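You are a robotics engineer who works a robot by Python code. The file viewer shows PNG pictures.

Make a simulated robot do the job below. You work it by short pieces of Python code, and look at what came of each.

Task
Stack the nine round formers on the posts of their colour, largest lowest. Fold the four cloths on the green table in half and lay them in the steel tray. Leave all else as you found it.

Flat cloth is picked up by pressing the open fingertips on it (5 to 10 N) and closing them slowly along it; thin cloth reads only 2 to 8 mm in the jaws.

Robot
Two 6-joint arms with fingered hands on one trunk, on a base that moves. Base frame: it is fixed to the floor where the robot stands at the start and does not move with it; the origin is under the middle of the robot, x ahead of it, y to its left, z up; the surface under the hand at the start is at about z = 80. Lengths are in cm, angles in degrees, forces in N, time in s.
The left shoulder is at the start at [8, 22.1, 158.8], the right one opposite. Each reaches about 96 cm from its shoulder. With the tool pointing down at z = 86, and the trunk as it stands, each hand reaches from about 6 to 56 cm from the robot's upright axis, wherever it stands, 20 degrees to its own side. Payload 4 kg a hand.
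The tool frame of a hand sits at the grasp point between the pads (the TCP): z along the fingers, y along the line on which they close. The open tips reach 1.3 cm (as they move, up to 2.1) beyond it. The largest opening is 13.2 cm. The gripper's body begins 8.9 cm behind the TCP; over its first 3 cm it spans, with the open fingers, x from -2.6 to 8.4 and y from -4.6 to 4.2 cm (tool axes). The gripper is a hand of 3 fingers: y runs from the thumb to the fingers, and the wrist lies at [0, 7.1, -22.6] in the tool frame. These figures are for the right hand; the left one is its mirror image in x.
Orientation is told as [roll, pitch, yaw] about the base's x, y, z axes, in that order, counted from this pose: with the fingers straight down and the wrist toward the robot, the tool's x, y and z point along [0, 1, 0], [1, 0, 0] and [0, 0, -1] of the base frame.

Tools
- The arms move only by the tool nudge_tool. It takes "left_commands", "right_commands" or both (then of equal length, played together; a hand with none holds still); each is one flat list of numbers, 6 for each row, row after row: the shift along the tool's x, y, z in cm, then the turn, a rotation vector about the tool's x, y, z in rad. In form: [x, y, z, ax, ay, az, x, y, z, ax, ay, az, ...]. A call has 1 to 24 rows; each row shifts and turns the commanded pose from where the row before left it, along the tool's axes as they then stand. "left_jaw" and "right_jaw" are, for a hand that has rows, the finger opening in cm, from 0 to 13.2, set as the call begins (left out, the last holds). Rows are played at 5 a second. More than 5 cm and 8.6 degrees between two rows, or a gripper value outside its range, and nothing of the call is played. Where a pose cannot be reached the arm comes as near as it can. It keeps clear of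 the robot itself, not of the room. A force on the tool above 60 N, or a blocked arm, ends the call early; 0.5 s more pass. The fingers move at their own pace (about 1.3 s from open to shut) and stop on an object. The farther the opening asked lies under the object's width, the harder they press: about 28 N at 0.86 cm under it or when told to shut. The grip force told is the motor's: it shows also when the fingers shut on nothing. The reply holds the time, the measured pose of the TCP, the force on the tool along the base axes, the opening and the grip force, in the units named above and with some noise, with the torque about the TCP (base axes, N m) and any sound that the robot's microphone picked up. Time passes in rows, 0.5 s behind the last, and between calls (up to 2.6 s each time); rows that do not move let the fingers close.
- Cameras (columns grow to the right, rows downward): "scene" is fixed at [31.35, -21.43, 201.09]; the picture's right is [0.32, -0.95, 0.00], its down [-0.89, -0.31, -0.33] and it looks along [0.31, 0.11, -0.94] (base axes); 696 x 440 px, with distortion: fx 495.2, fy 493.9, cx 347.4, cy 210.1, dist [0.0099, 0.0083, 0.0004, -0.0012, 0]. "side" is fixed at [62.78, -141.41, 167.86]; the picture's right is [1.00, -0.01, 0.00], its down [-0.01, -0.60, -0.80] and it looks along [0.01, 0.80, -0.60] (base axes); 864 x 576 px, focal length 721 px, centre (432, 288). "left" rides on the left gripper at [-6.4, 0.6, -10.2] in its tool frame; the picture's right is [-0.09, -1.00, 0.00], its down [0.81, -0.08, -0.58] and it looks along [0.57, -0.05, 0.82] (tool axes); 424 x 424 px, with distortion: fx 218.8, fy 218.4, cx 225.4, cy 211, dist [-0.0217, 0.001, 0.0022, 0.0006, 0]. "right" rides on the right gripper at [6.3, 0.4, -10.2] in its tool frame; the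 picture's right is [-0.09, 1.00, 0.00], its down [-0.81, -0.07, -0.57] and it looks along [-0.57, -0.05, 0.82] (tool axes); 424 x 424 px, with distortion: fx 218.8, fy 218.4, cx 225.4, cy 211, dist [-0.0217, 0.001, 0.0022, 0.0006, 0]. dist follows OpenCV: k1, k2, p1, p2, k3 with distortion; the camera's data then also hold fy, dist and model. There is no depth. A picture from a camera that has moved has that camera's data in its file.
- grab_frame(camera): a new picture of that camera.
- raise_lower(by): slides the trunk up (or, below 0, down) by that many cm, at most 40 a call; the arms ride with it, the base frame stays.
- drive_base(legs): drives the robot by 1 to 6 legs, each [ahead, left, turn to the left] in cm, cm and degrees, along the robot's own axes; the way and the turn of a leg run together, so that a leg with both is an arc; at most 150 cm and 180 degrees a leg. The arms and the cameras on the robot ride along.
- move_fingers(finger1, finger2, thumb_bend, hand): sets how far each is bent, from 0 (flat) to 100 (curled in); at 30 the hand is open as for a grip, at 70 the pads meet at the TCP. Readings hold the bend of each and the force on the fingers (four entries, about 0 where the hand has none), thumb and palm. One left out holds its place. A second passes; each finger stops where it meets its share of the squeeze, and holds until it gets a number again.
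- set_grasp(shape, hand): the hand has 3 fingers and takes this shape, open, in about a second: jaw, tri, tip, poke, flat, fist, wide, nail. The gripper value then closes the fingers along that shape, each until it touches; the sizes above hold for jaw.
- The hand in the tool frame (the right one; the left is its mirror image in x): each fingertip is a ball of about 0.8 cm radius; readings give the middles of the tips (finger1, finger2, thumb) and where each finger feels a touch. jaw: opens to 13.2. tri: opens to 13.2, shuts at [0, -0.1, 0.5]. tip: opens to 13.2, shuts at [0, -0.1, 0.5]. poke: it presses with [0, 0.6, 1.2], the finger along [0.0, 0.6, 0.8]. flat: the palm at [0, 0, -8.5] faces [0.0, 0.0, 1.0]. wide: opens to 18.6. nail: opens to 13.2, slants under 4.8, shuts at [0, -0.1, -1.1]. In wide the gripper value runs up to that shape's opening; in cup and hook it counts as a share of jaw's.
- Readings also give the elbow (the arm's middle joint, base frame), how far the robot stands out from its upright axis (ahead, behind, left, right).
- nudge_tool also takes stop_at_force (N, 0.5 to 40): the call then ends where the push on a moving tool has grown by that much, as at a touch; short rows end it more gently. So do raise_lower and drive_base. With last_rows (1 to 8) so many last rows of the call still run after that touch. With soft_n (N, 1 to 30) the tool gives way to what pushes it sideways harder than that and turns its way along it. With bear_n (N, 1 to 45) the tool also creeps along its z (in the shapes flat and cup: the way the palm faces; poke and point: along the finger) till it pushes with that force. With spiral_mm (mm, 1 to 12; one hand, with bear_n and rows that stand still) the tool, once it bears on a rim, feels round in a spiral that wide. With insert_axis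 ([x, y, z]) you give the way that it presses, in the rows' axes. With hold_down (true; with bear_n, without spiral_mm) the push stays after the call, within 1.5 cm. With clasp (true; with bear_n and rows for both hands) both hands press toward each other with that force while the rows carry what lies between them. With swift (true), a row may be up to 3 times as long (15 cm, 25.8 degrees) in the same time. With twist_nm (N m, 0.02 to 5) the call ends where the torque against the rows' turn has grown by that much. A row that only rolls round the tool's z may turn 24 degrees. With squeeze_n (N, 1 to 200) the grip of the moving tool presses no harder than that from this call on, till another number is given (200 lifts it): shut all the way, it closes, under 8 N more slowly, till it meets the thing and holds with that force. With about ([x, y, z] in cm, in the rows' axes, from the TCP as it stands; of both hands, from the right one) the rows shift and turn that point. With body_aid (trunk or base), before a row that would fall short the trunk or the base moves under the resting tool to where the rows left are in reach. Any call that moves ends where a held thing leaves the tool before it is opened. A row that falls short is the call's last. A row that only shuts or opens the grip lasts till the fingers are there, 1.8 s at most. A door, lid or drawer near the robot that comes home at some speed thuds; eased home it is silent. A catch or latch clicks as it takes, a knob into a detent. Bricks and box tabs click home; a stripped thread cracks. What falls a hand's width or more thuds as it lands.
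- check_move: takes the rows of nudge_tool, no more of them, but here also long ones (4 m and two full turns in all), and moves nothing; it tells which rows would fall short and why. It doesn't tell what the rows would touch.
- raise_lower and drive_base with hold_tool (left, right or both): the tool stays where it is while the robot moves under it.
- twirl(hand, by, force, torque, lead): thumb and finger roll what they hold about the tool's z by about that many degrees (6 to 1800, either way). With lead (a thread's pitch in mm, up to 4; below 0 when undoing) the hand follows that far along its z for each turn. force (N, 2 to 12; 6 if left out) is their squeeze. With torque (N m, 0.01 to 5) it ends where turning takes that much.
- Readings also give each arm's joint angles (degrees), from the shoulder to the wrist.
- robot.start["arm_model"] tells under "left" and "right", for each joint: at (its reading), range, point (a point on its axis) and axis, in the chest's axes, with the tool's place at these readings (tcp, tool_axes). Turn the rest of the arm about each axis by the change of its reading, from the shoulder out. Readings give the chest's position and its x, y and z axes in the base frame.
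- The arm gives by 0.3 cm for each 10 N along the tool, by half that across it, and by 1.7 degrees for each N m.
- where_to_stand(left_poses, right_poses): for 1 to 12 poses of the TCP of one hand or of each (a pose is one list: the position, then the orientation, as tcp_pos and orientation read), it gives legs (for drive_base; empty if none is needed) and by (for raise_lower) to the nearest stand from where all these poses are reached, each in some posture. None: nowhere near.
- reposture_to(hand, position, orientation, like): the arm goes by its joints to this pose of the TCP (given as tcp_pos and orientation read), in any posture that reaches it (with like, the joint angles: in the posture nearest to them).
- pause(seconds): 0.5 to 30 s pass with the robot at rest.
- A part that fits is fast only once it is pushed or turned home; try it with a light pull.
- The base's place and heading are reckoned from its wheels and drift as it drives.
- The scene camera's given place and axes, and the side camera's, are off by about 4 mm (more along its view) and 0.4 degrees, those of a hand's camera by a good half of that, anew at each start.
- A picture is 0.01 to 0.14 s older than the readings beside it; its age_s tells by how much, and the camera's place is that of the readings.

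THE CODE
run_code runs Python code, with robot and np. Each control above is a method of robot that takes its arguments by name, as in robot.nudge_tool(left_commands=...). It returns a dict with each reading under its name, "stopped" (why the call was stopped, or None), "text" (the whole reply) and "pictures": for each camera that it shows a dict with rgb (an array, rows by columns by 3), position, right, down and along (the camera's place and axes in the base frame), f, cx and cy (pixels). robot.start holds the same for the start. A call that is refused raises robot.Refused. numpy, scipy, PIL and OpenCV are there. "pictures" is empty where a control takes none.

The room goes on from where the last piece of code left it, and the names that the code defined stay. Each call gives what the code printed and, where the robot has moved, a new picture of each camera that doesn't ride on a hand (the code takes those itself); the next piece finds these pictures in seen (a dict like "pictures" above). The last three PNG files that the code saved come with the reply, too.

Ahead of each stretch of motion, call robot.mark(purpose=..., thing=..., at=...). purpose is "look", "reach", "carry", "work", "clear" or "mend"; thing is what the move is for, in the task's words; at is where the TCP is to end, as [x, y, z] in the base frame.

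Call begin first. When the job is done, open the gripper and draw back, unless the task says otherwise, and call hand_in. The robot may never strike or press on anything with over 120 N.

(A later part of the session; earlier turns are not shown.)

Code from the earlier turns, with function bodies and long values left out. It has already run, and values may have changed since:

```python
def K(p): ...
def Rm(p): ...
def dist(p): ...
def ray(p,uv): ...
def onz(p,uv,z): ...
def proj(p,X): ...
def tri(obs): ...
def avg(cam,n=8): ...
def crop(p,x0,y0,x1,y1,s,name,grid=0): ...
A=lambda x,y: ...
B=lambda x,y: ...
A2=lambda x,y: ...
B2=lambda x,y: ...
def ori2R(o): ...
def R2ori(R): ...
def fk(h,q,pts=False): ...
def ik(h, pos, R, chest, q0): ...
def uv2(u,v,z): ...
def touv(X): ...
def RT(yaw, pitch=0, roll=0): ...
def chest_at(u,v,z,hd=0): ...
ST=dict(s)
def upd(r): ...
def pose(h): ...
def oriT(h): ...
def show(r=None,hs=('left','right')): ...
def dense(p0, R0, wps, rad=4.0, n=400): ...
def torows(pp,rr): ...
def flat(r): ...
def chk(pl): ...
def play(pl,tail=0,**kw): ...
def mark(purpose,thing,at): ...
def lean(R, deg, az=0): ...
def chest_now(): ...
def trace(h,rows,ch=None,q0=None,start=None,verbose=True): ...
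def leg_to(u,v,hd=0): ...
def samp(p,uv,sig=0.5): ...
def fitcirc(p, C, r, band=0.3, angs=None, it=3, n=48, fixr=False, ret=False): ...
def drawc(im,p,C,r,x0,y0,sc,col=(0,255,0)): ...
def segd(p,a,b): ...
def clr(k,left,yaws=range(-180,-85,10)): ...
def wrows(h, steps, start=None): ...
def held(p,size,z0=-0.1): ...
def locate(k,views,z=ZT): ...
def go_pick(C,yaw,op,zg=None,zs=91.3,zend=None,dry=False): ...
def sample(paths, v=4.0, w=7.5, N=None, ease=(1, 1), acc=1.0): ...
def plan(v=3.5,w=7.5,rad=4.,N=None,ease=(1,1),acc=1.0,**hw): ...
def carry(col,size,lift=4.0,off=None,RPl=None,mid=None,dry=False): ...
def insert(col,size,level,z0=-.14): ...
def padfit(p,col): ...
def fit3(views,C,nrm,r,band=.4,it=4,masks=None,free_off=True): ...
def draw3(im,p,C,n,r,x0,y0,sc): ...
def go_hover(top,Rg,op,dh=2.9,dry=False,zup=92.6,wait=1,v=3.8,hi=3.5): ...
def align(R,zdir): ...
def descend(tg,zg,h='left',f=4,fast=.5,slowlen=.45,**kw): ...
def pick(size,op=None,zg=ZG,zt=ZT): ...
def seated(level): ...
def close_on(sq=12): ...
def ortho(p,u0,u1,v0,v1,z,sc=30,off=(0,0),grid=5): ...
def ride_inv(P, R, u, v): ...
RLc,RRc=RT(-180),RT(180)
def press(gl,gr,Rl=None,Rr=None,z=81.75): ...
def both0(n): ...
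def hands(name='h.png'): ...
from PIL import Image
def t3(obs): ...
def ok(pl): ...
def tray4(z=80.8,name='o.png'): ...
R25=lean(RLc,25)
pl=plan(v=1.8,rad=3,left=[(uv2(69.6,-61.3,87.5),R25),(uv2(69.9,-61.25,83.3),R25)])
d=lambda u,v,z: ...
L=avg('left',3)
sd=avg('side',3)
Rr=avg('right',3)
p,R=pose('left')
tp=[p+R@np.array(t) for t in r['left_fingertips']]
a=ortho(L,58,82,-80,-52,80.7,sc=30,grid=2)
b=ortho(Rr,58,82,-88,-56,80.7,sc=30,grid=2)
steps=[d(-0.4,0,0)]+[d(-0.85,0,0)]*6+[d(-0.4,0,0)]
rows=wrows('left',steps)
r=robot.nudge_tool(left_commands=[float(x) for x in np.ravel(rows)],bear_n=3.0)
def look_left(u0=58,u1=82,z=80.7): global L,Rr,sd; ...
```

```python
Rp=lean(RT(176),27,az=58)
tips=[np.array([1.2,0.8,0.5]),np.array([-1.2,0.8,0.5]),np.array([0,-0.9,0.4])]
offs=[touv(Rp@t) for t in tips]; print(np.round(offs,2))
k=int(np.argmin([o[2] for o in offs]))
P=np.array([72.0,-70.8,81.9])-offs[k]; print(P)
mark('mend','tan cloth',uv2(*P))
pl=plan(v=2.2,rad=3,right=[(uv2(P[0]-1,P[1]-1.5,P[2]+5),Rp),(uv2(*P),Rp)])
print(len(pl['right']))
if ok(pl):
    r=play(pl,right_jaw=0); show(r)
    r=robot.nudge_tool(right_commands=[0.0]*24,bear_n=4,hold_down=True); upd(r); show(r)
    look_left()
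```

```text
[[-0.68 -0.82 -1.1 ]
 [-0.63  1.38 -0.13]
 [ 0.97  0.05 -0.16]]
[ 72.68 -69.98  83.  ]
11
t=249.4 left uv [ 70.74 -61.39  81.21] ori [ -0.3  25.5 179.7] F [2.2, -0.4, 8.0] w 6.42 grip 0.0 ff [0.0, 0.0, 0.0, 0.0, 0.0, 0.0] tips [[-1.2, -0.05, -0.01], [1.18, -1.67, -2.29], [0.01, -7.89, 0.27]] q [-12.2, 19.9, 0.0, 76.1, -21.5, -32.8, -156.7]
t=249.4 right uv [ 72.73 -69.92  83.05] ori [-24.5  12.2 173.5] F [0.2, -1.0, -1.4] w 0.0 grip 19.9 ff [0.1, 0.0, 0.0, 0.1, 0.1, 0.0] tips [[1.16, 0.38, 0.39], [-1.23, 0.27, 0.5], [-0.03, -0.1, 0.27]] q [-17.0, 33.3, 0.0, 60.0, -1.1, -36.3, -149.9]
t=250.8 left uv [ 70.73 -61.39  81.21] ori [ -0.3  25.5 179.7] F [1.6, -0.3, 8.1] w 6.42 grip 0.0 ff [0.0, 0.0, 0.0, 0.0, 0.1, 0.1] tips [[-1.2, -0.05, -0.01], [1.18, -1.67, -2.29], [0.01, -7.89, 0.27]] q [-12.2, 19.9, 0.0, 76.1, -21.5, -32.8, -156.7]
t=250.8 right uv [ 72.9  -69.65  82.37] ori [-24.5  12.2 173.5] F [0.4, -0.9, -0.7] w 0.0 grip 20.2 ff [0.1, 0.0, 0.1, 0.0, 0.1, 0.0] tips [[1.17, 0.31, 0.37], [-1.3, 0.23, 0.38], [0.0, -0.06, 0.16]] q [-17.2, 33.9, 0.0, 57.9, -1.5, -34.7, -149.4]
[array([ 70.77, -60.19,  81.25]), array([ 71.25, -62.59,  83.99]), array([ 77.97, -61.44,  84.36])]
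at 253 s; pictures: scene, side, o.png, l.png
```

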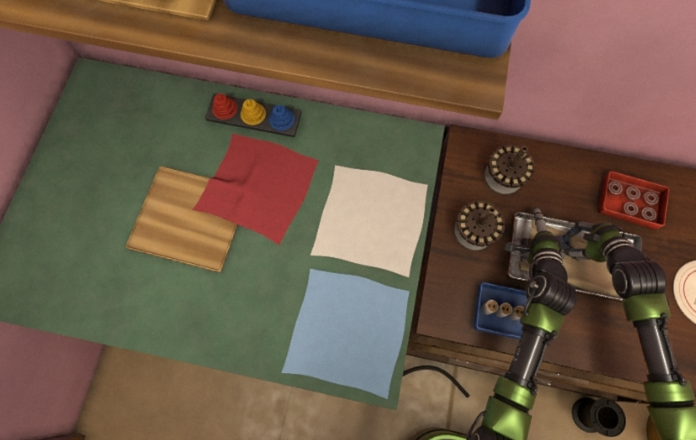

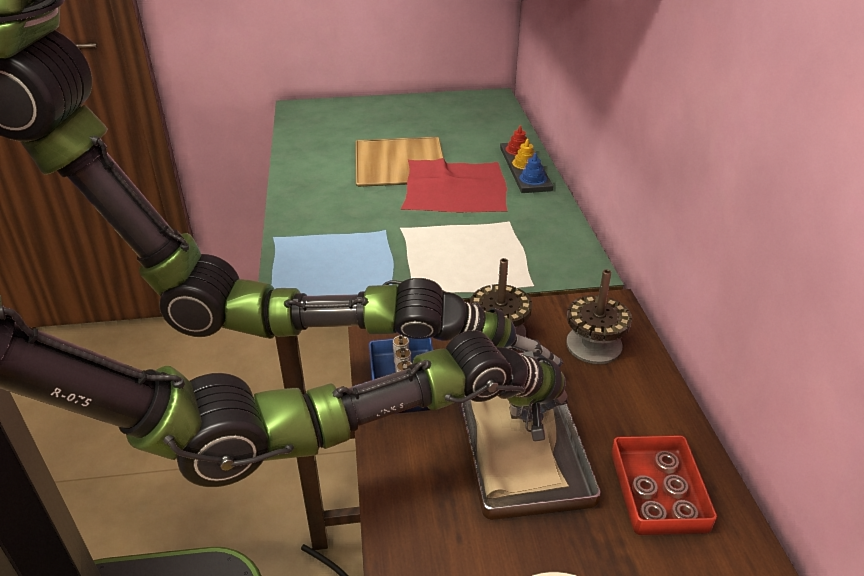

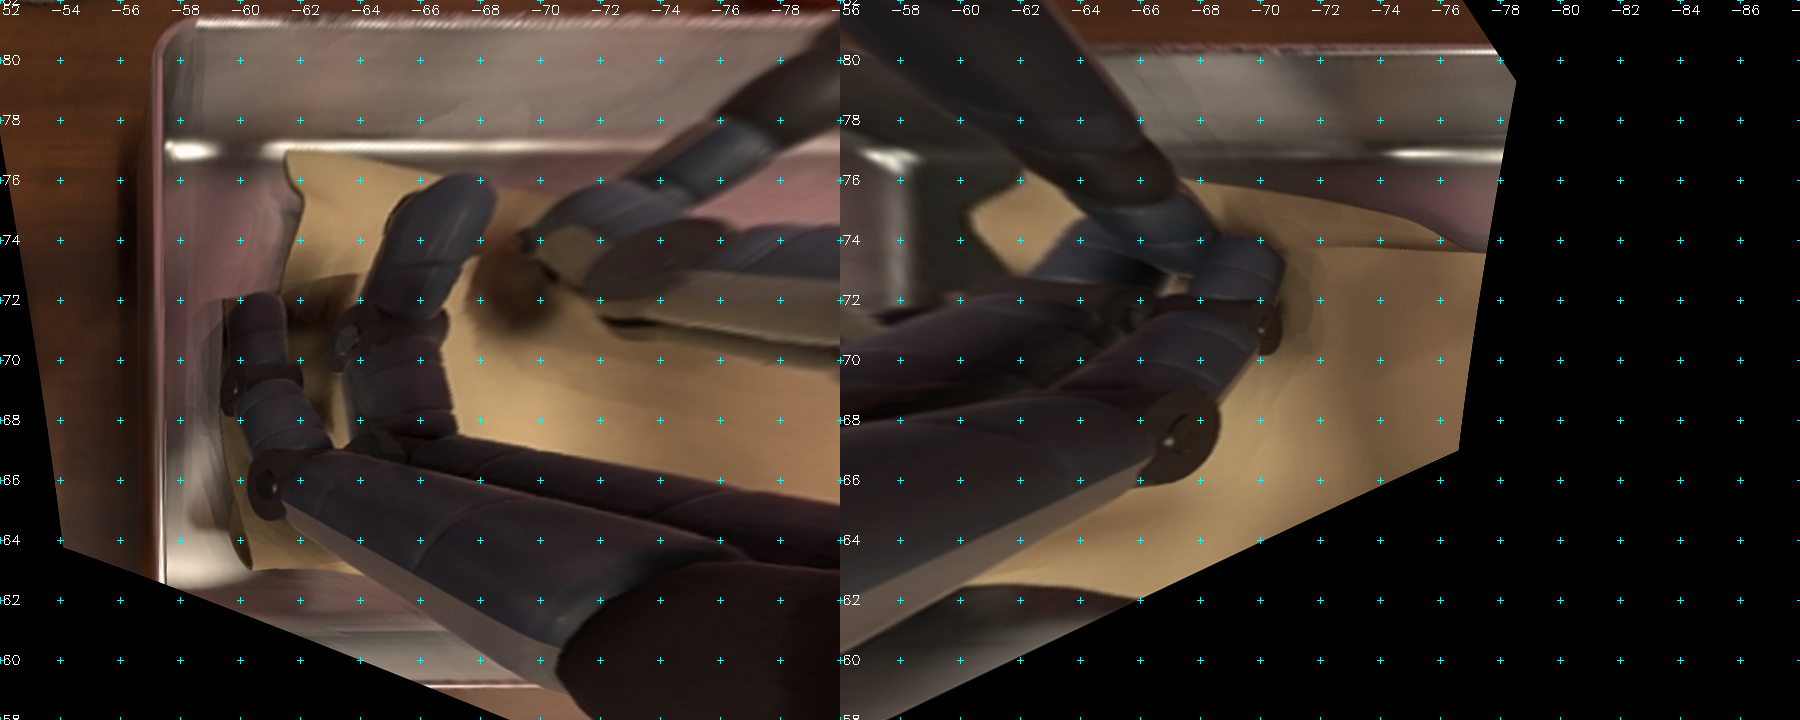

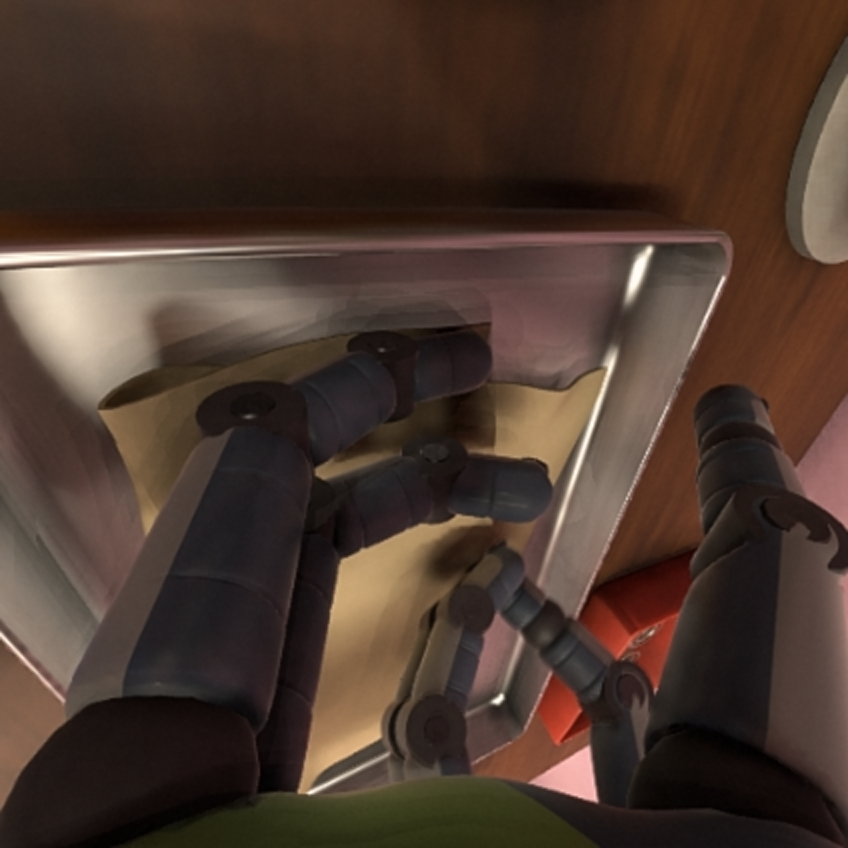

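```python
mark('work','tan cloth',uv2(75.8,-61.6,82.1))
steps=[d(0.4,0,0.25),d(0.6,0,0.25),d(0.7,-0.03,0.2),d(0.7,-0.03,0.12)]+[d(0.7,-0.04,0.03)]*3+[d(0.45,-0.03,0)]
rows=wrows('left',steps)
r=robot.nudge_tool(left_commands=[float(x) for x in np.ravel(rows)]); upd(r); show(r); print(r['stopped'])
look_left()
```

```text
t=255.8 left uv [ 75.5  -61.66  81.79] ori [ -0.1  25.2 179.8] F [-0.3, -0.3, 3.7] w 7.12 grip 0.1 ff [0.1, 0.1, 0.1, 0.1, 0.0, 0.0] tips [[-1.22, 0.66, 0.25], [1.18, -1.67, -2.29], [0.01, -7.89, 0.27]] q [-11.3, 28.5, 0.0, 64.0, -22.1, -29.4, -155.8]
t=255.8 right uv [ 73.11 -69.45  82.21] ori [-24.5  12.4 173.5] F [-0.3, -0.8, 3.9] w 0.0 grip 20.2 ff [0.0, 0.0, 0.0, 0.0, 0.1, 0.0] tips [[1.14, 0.2, 0.27], [-1.3, 0.23, 0.38], [0.0, -0.06, 0.16]] q [-17.4, 34.4, 0.0, 56.8, -1.9, -33.9, -149.1]
None
[array([ 75.01, -60.44,  81.28]), array([ 76.03, -62.85,  84.57]), array([ 82.76, -61.69,  84.91])]
at 259 s; pictures: scene, side, o.png, l.png
```

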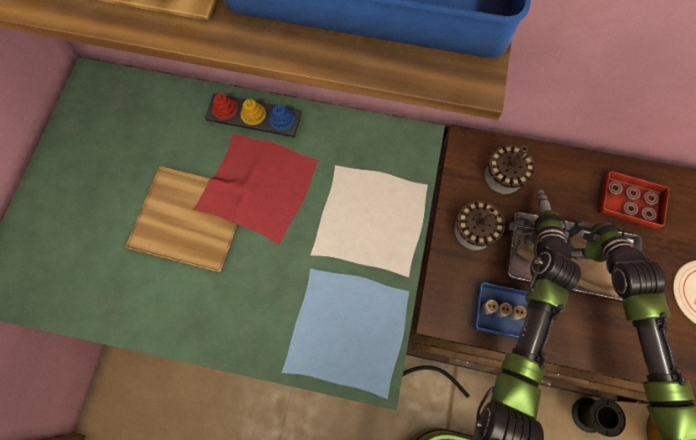

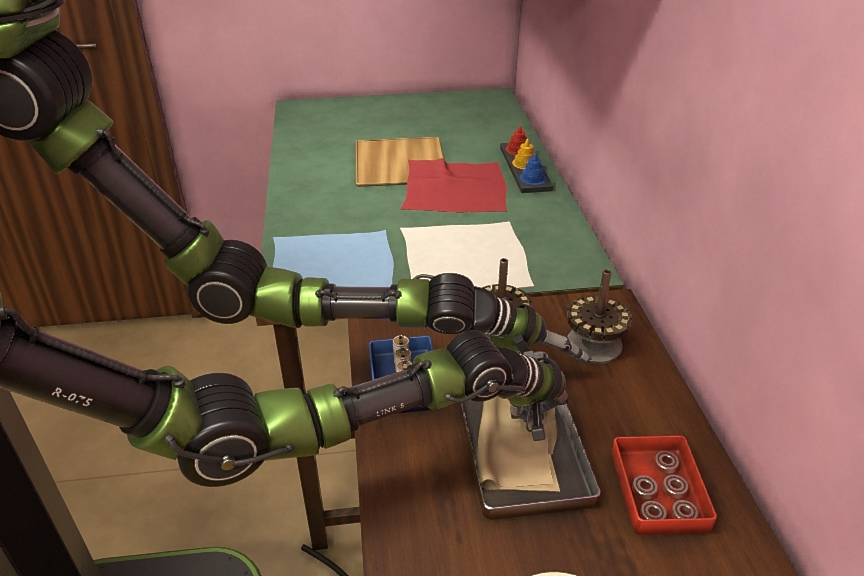

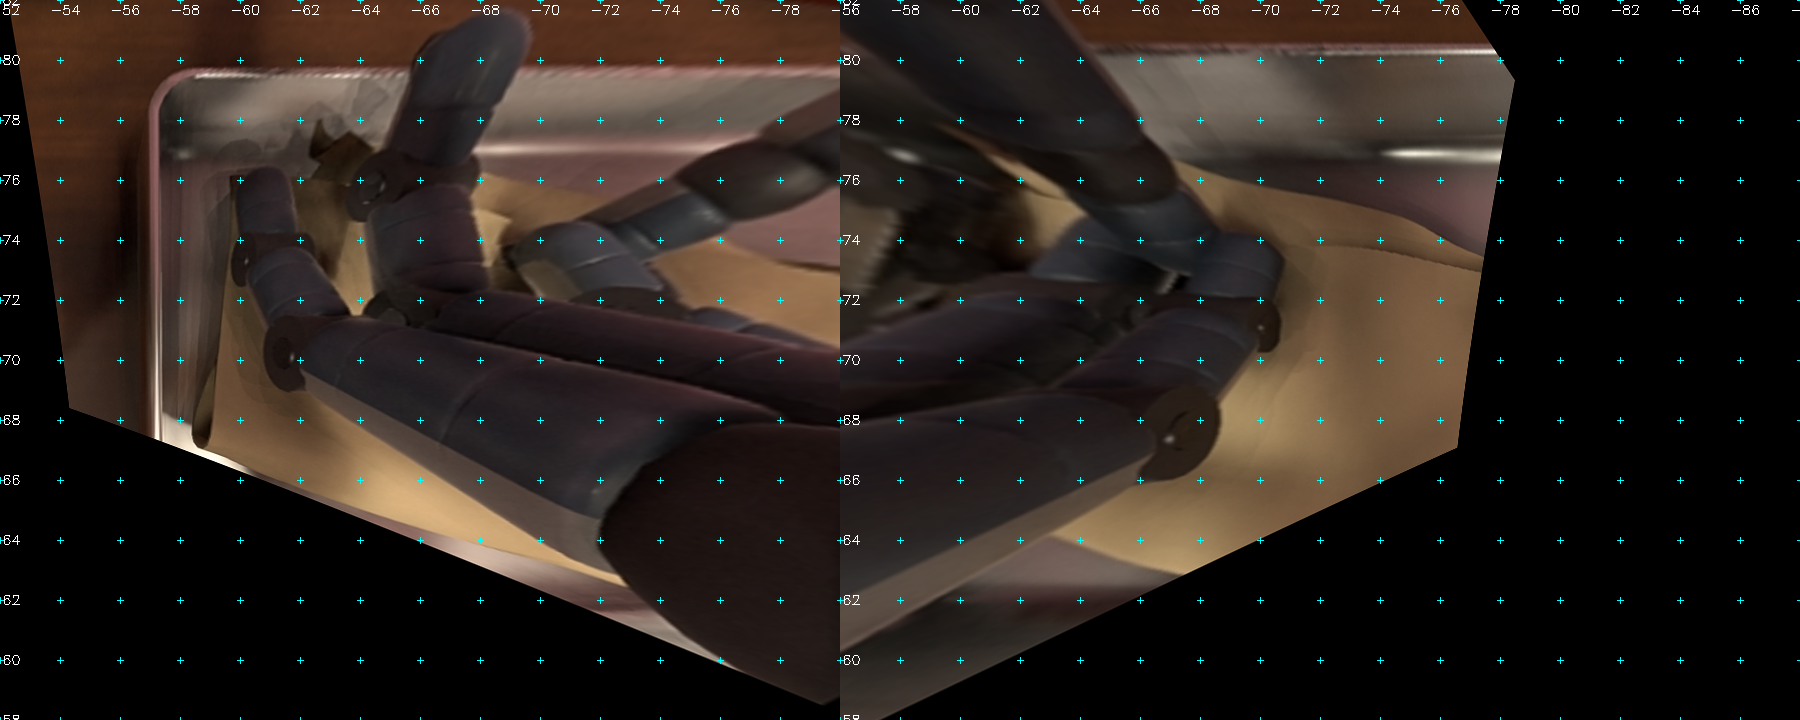

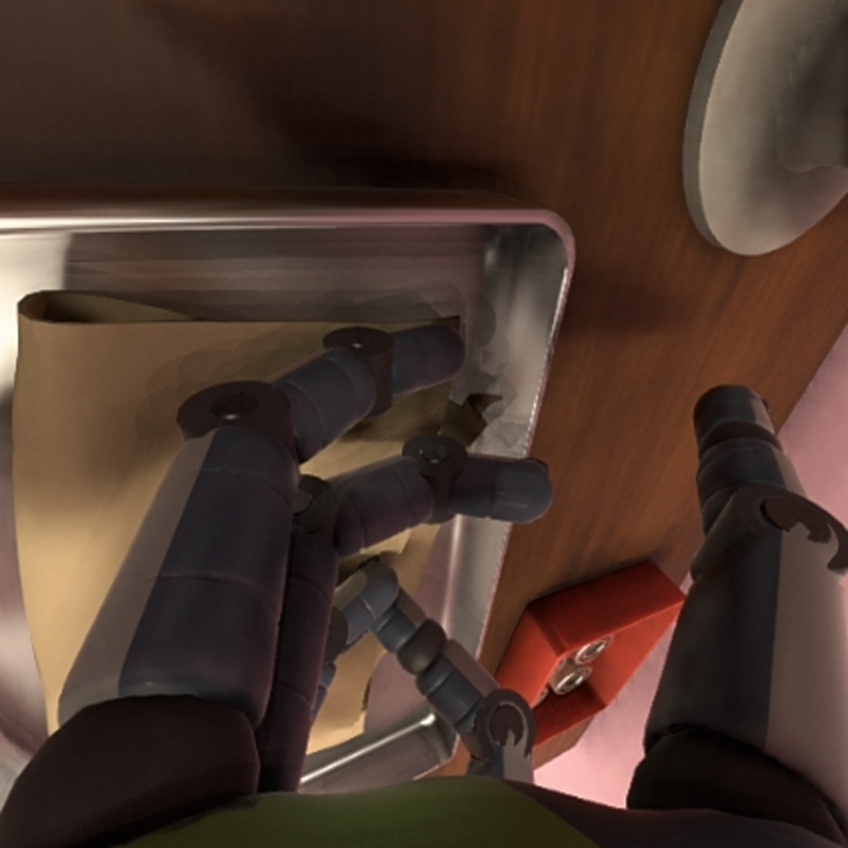

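```python
mark('mend','tan cloth',uv2(70.6,-60.9,83))
steps=[d(-0.5,0,0.05)]+[d(-0.9,0.03,0.0)]*5+[d(-0.45,0,0),d(0,0,0.5),d(0.2,0.3,0.6),d(0.2,0.3,0.1)]
rows=wrows('left',steps)
r=robot.nudge_tool(left_commands=[float(x) for x in np.ravel(rows)]); upd(r); show(r); print(r['stopped'])
look_left()
crop(L,40,140,320,260,5,'l.png')
```

```text
t=261.4 left uv [ 70.46 -60.89  82.84] ori [  0.   25.2 179.8] F [0.8, -1.0, -1.5] w 7.57 grip 0.0 ff [0.1, 0.1, 0.0, 0.0, 0.1, 0.1] tips [[-1.23, 1.06, 0.49], [1.18, -1.67, -2.29], [0.01, -7.89, 0.27]] q [-11.6, 19.4, 0.0, 79.7, -18.8, -35.8, -159.6]
t=261.4 right uv [ 73.13 -69.45  82.21] ori [-24.5  12.4 173.5] F [-0.4, -0.4, 4.6] w 0.0 grip 20.2 ff [0.0, 0.0, 0.0, 0.1, 0.0, 0.0] tips [[1.14, 0.2, 0.27], [-1.3, 0.23, 0.38], [0.0, -0.06, 0.16]] q [-17.4, 34.3, 0.0, 56.9, -1.8, -33.9, -149.1]
None
[array([ 69.71, -59.65,  81.95]), array([ 70.99, -62.07,  85.62]), array([ 77.71, -60.92,  85.96])]
at 264 s; pictures: scene, side, o.png, l.png
```

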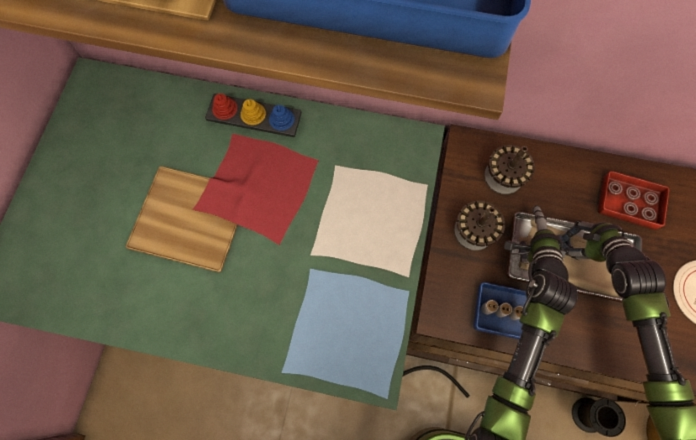

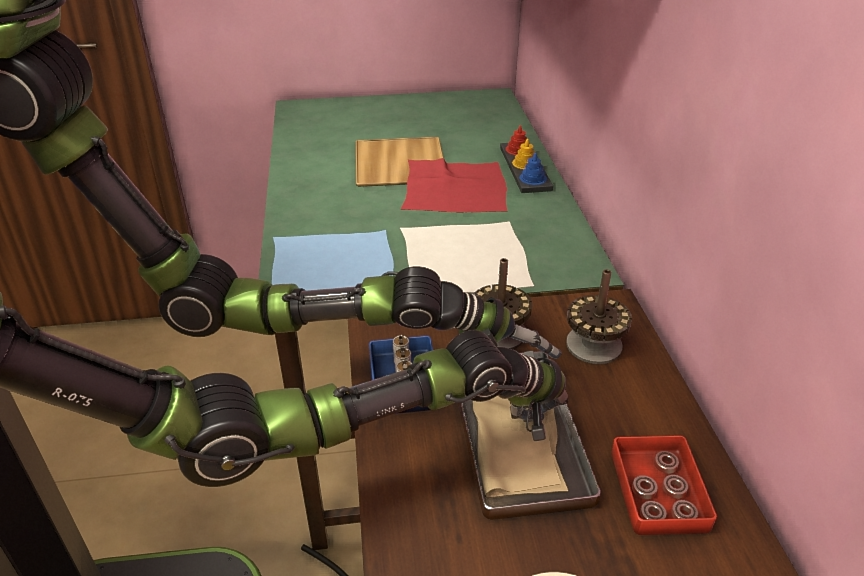

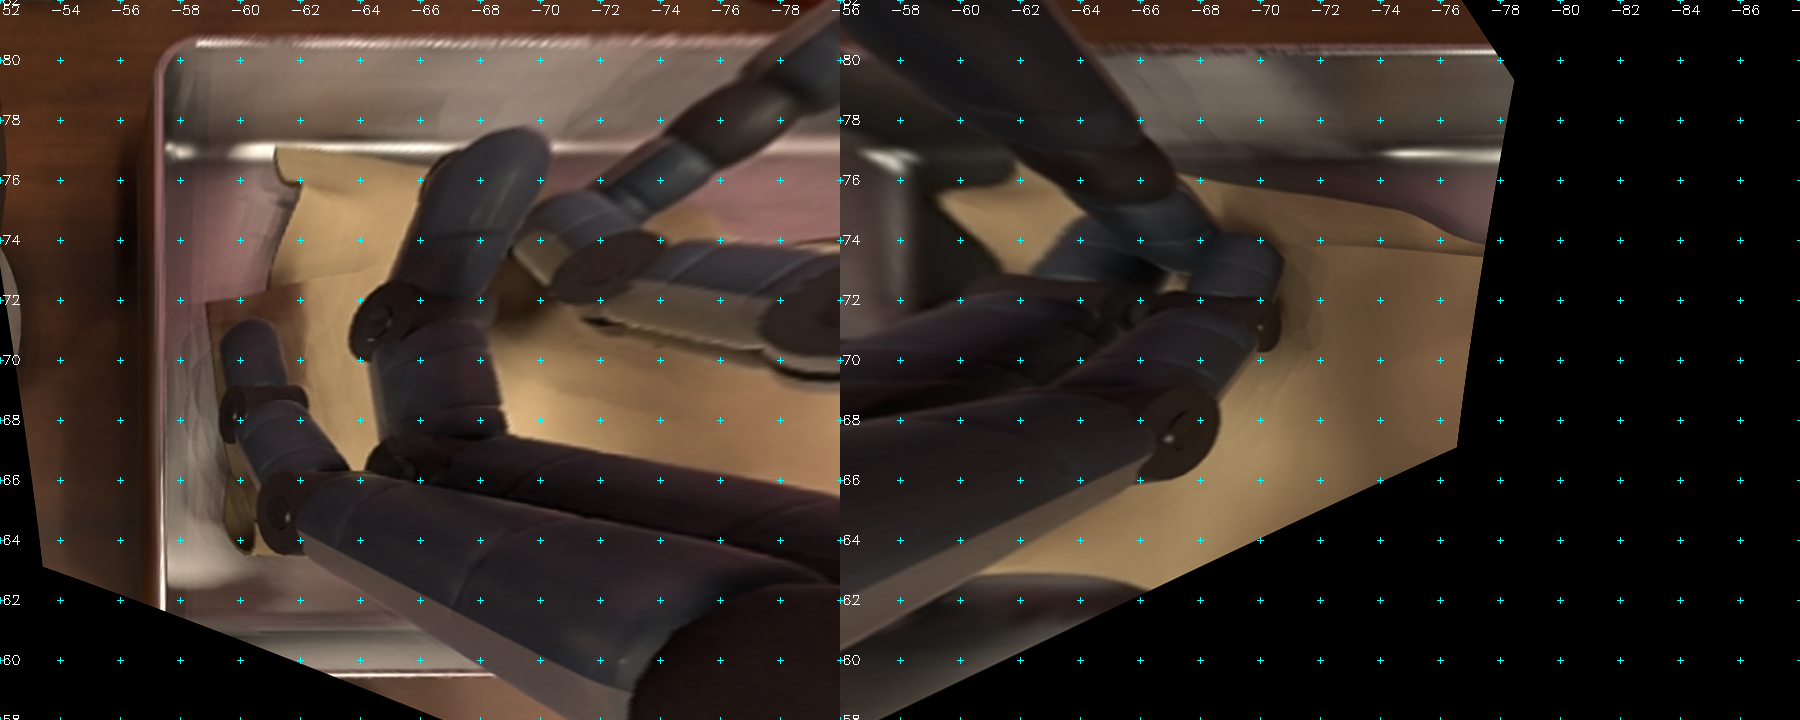

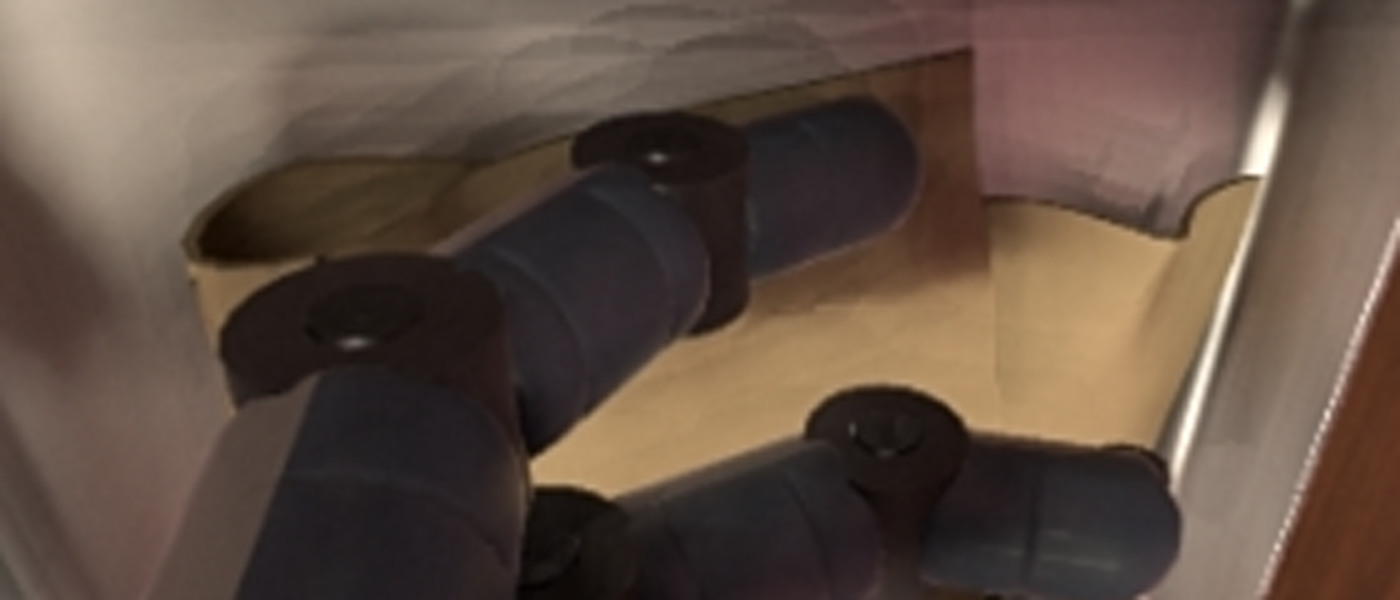

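```python
mark('work','tan cloth',uv2(76.2,-60.6,82.0))
p0=touv(pose('left')[0])
pl=plan(v=0.9,rad=0.5,left=[(uv2(72.05,-60.55,82.75),None),(uv2(72.05,-60.55,82.0),None)])
r=play(pl); show(r,('left',))
steps=[d(0.3,0,0)]+[d(0.6,-0.01,0)]*6+[d(0.3,0,0)]
rows=wrows('left',steps)
r=robot.nudge_tool(left_commands=[float(x) for x in np.ravel(rows)]); upd(r); show(r); print(r['stopped'])
look_left()
crop(L,0,130,300,260,5,'l.png')
```

```text
t=265.6 left uv [ 72.15 -60.54  82.12] ori [ -0.1  25.3 179.8] F [0.6, -0.6, 1.1] w 7.49 grip 0.1 ff [0.1, 0.0, 0.0, 0.0, 0.0, 0.0] tips [[-1.22, 1.0, 0.53], [1.18, -1.67, -2.29], [0.01, -7.89, 0.27]] q [-10.9, 22.0, 0.0, 74.6, -18.9, -33.1, -159.4]
t=267.7 left uv [ 76.24 -60.59  82.02] ori [ -0.1  25.2 179.8] F [0.0, -0.7, 1.9] w 7.38 grip 0.0 ff [0.1, 0.1, 0.1, 0.1, 0.0, 0.1] tips [[-1.18, 0.86, 0.4], [1.18, -1.67, -2.29], [0.01, -7.89, 0.27]] q [-10.1, 29.4, 0.0, 62.9, -20.0, -28.8, -158.0]
t=267.7 right uv [ 73.14 -69.44  82.2 ] ori [-24.5  12.5 173.5] F [0.9, -0.2, 3.3] w 0.0 grip 19.9 ff [0.1, 0.1, 0.0, 0.0, 0.1, 0.0] tips [[1.14, 0.2, 0.27], [-1.3, 0.23, 0.38], [0.0, -0.06, 0.16]] q [-17.4, 34.3, 0.0, 56.8, -1.8, -33.9, -149.1]
None
[array([ 75.64, -59.41,  81.29]), array([ 76.77, -61.77,  84.8 ]), array([ 83.5 , -60.62,  85.14])]
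at 271 s; pictures: scene, side, o.png, l.png
```

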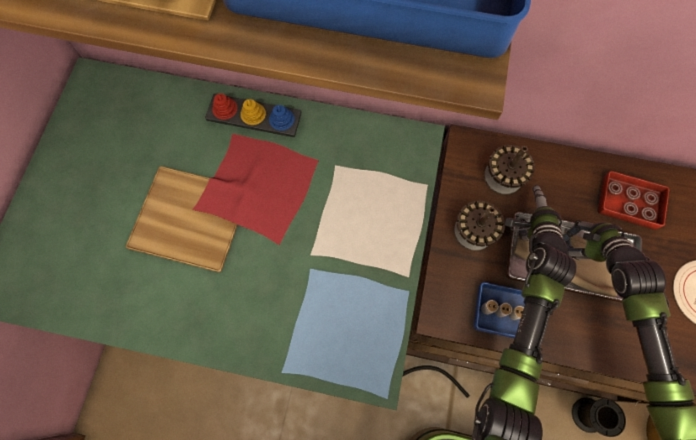

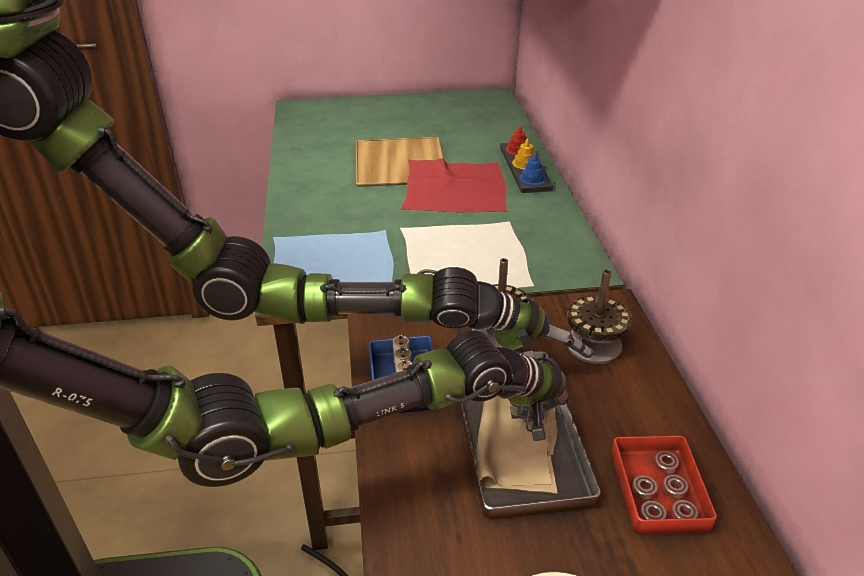

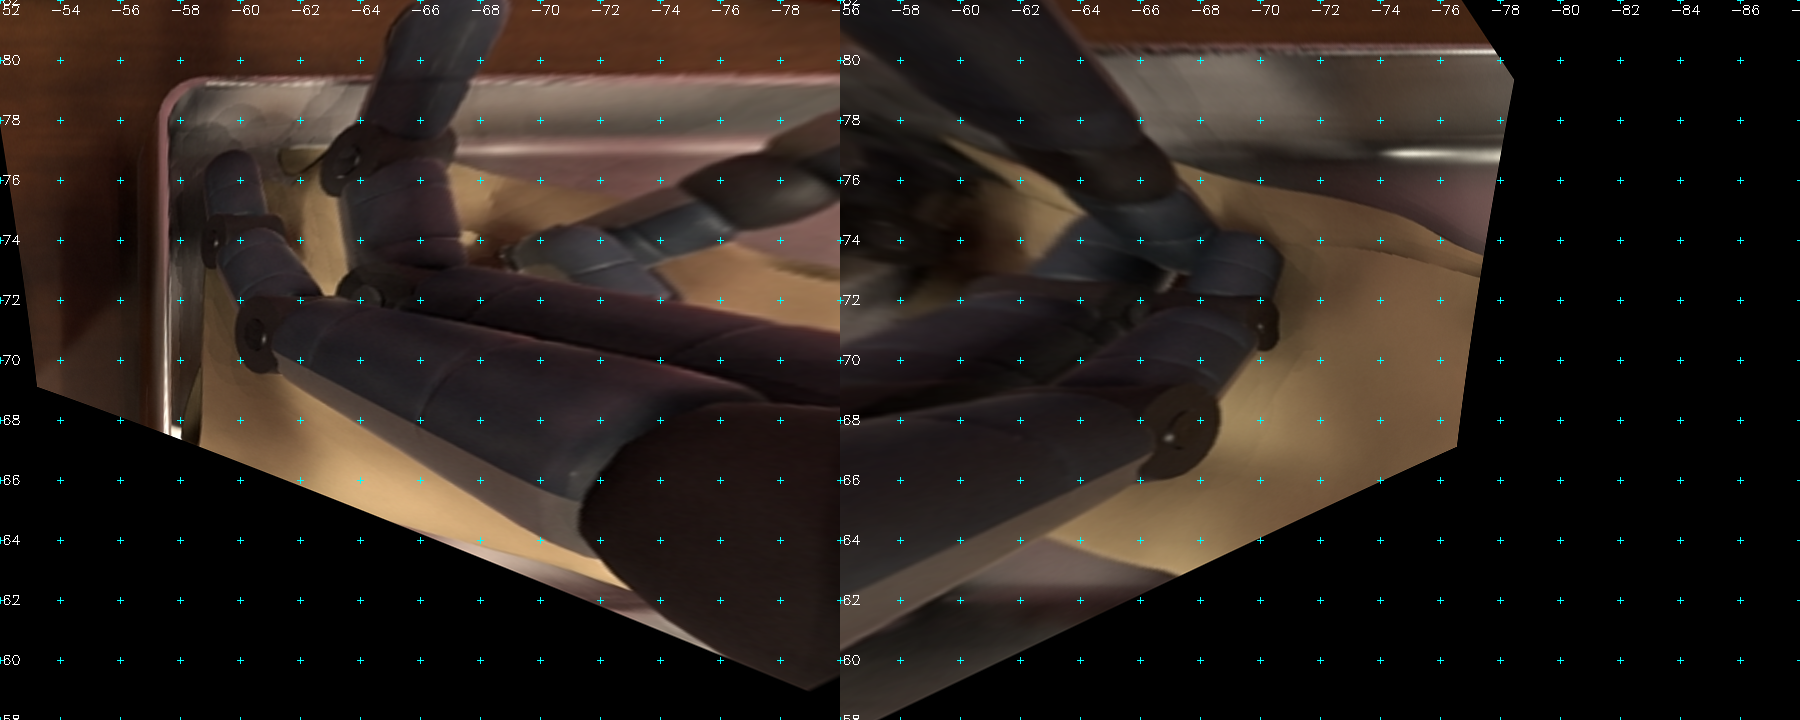

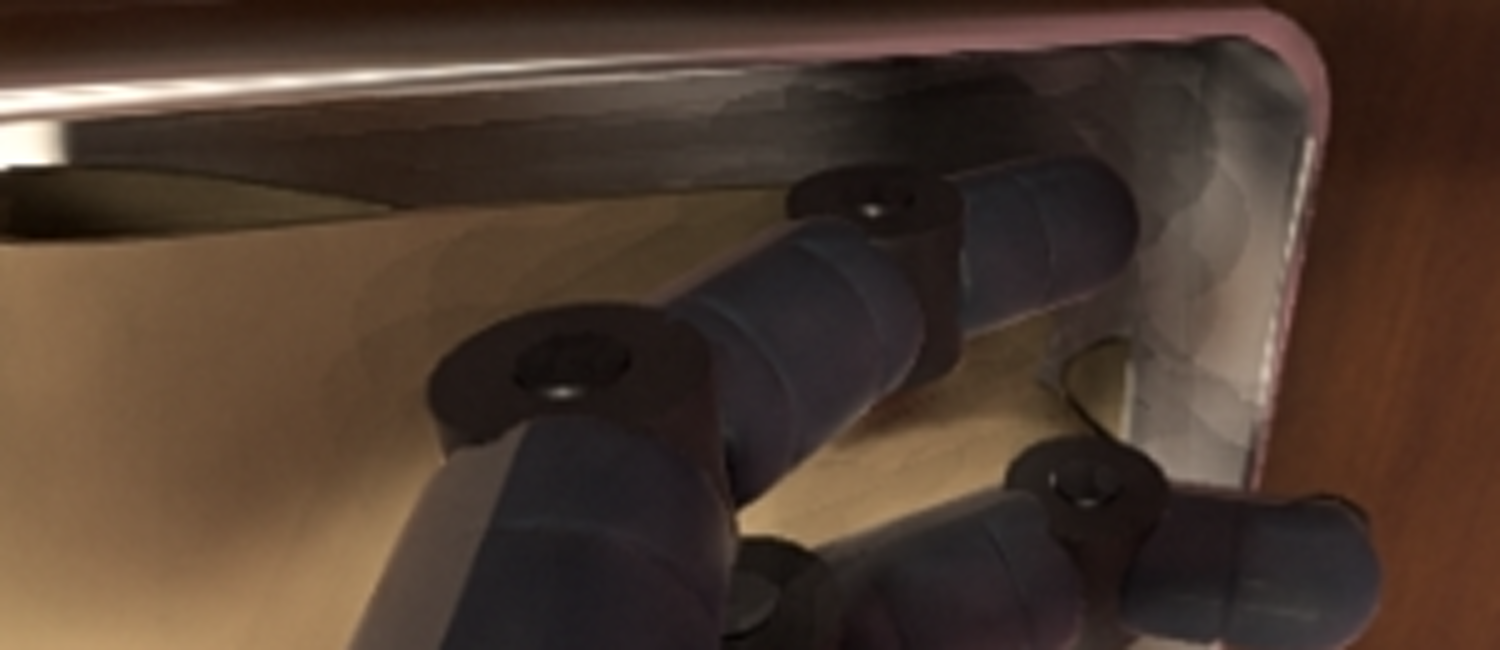

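```python
mark('mend','tan cloth',uv2(68.5,-60.2,85))
steps=[d(-0.5,0,0.05)]+[d(-0.9,0.0,0.0)]*4+[d(-0.45,0,0.1),d(-0.1,0,0.9),d(0,0,1.5),d(0,0,1.0)]
rows=wrows('left',steps)
r=robot.nudge_tool(left_commands=[float(x) for x in np.ravel(rows)]); upd(r)
Rq=RT(-168)
pl=plan(v=2.0,left=[(uv2(68.6,-60.1,85.2),Rq)])
if ok(pl):
    r=play(pl,left_jaw=5.4,tail=1); show(r)
    look_left()
    crop(L,60,100,360,260,5,'l.png')
```

```text
t=275.4 left uv [ 68.57 -60.07  85.21] ori [  -0.2    0.  -168.2] F [0.4, -0.1, -0.5] w 5.07 grip 0.0 ff [0.0, 0.0, 0.0, 0.1, 0.0, 0.0] tips [[-1.19, 3.38, 0.43], [1.2, 3.35, 0.55], [0.0, -3.53, 0.37]] q [-10.9, 32.7, 0.0, 71.4, -16.1, -67.1, -155.6]
t=275.4 right uv [ 73.13 -69.44  82.18] ori [-24.5  12.5 173.5] F [-0.4, -0.6, 3.8] w 0.0 grip 20.2 ff [0.0, 0.1, 0.0, 0.1, 0.0, 0.1] tips [[1.14, 0.2, 0.27], [-1.3, 0.23, 0.38], [0.02, -0.12, 0.22]] q [-17.4, 34.3, 0.0, 57.0, -1.9, -33.9, -149.0]
[array([ 65.02, -59.6 ,  84.78]), array([ 65.54, -61.93,  84.66]), array([ 72.02, -59.35,  84.84])]
at 278 s; pictures: scene, side, o.png, l.png
```

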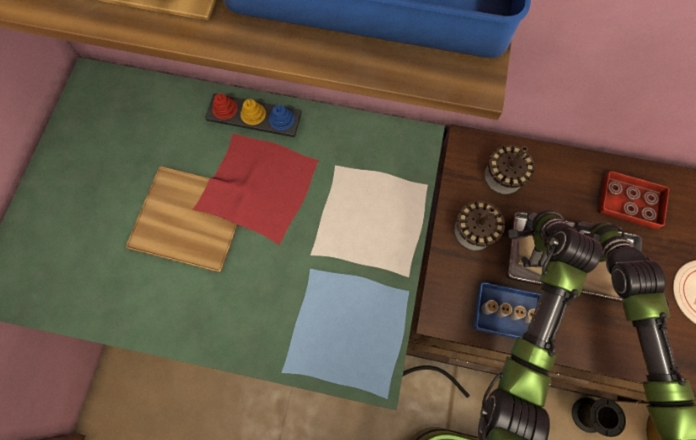

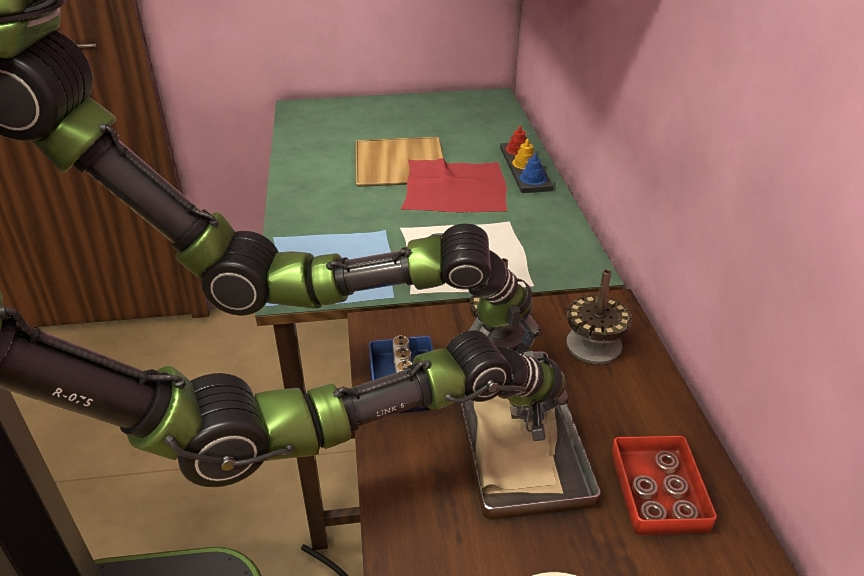

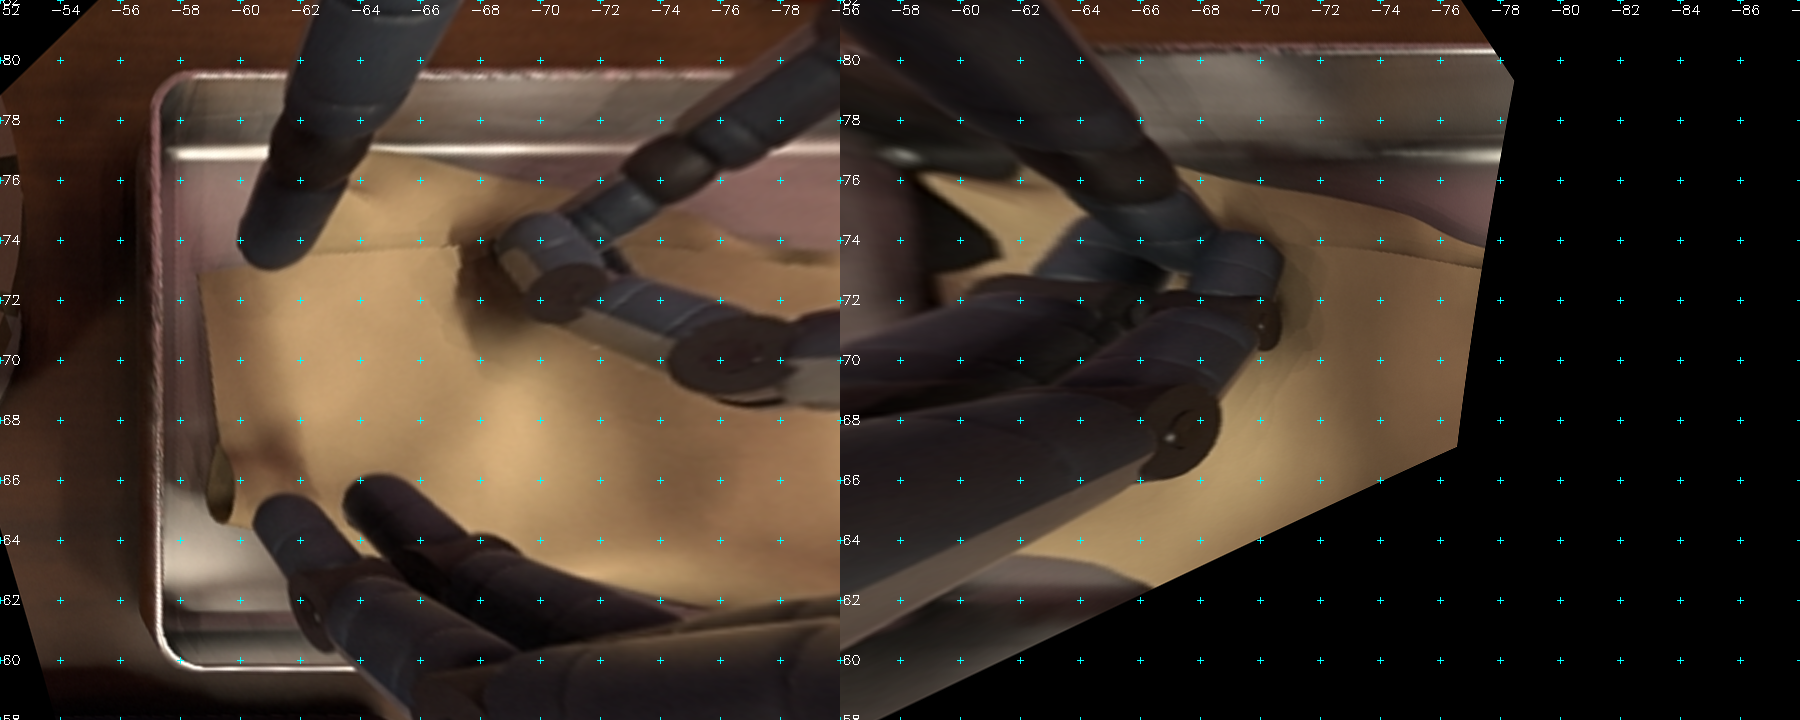

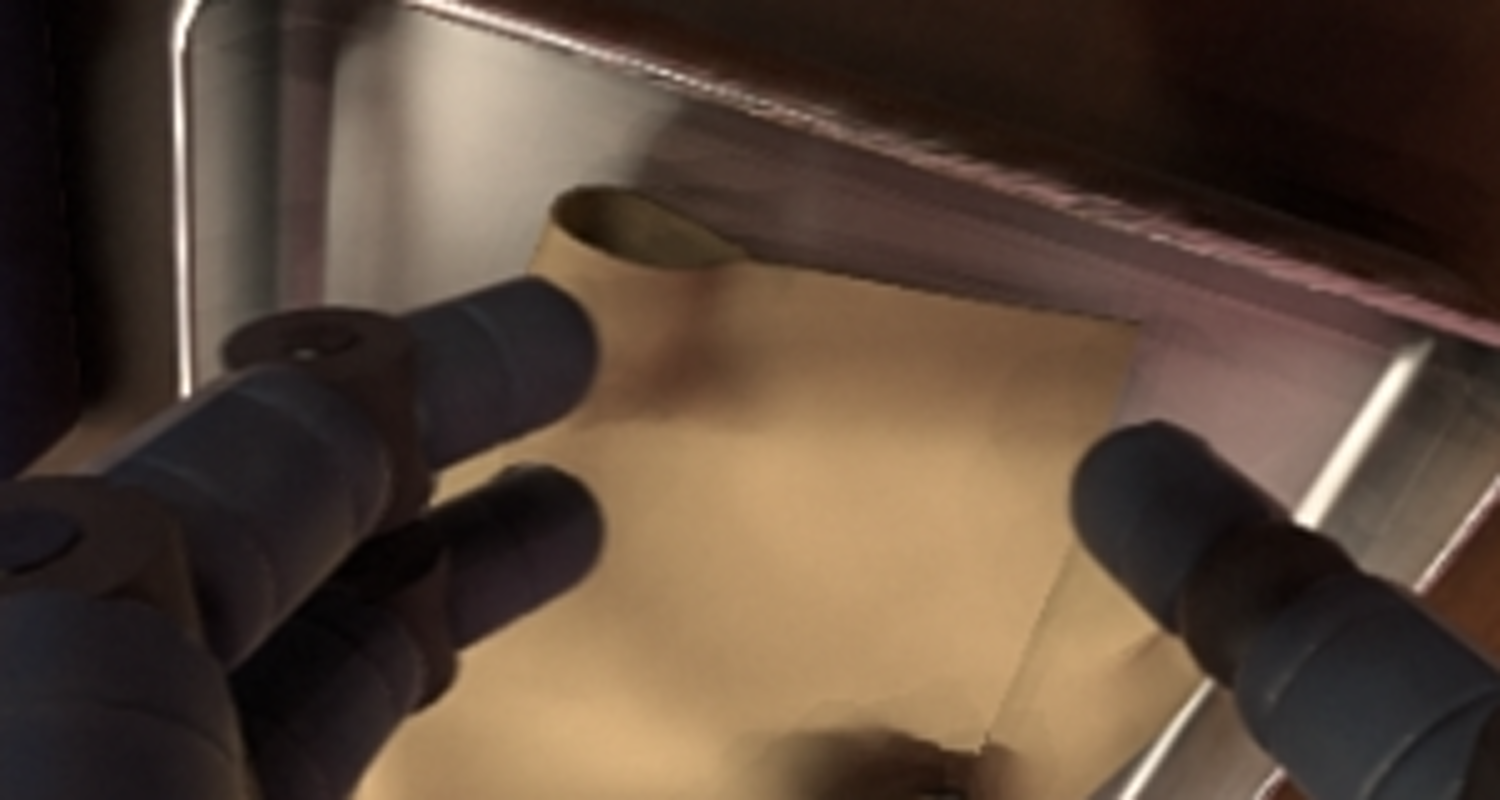

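```python
mark('mend','tan cloth',uv2(69,-59.95,81.7))
pl=plan(v=1.3,rad=1,left=[(uv2(69.0,-59.95,83.2),Rq),(uv2(69.0,-59.95,81.85),Rq)])
r=play(pl); show(r,('left',))
r=robot.nudge_tool(left_commands=[0.0]*24,bear_n=5); upd(r); show(r,('left',))
look_left()
```

```text
t=279.7 left uv [ 69.04 -59.99  82.  ] ori [   0.3   -0.2 -167.7] F [0.1, -0.2, 4.5] w 5.33 grip 0.1 ff [0.0, 0.1, 0.1, 0.1, 0.1, 0.0] tips [[-1.22, 3.45, 0.43], [1.21, 3.45, 0.51], [-0.05, -3.58, 0.39]] q [-10.5, 33.1, 0.0, 65.3, -16.5, -61.8, -153.6]
t=281.1 left uv [ 69.06 -59.99  81.98] ori [   0.3   -0.3 -167.7] F [0.4, 0.2, 4.7] w 5.41 grip 0.0 ff [0.0, 0.0, 0.1, 0.1, 0.1, 0.0] tips [[-1.22, 3.45, 0.43], [1.21, 3.45, 0.51], [-0.05, -3.58, 0.39]] q [-10.5, 33.3, 0.0, 65.1, -16.5, -61.8, -153.6]
[array([ 65.43, -59.53,  81.56]), array([ 65.95, -61.91,  81.49]), array([ 72.55, -59.18,  81.57])]
at 284 s; pictures: scene, side, o.png, l.png
```

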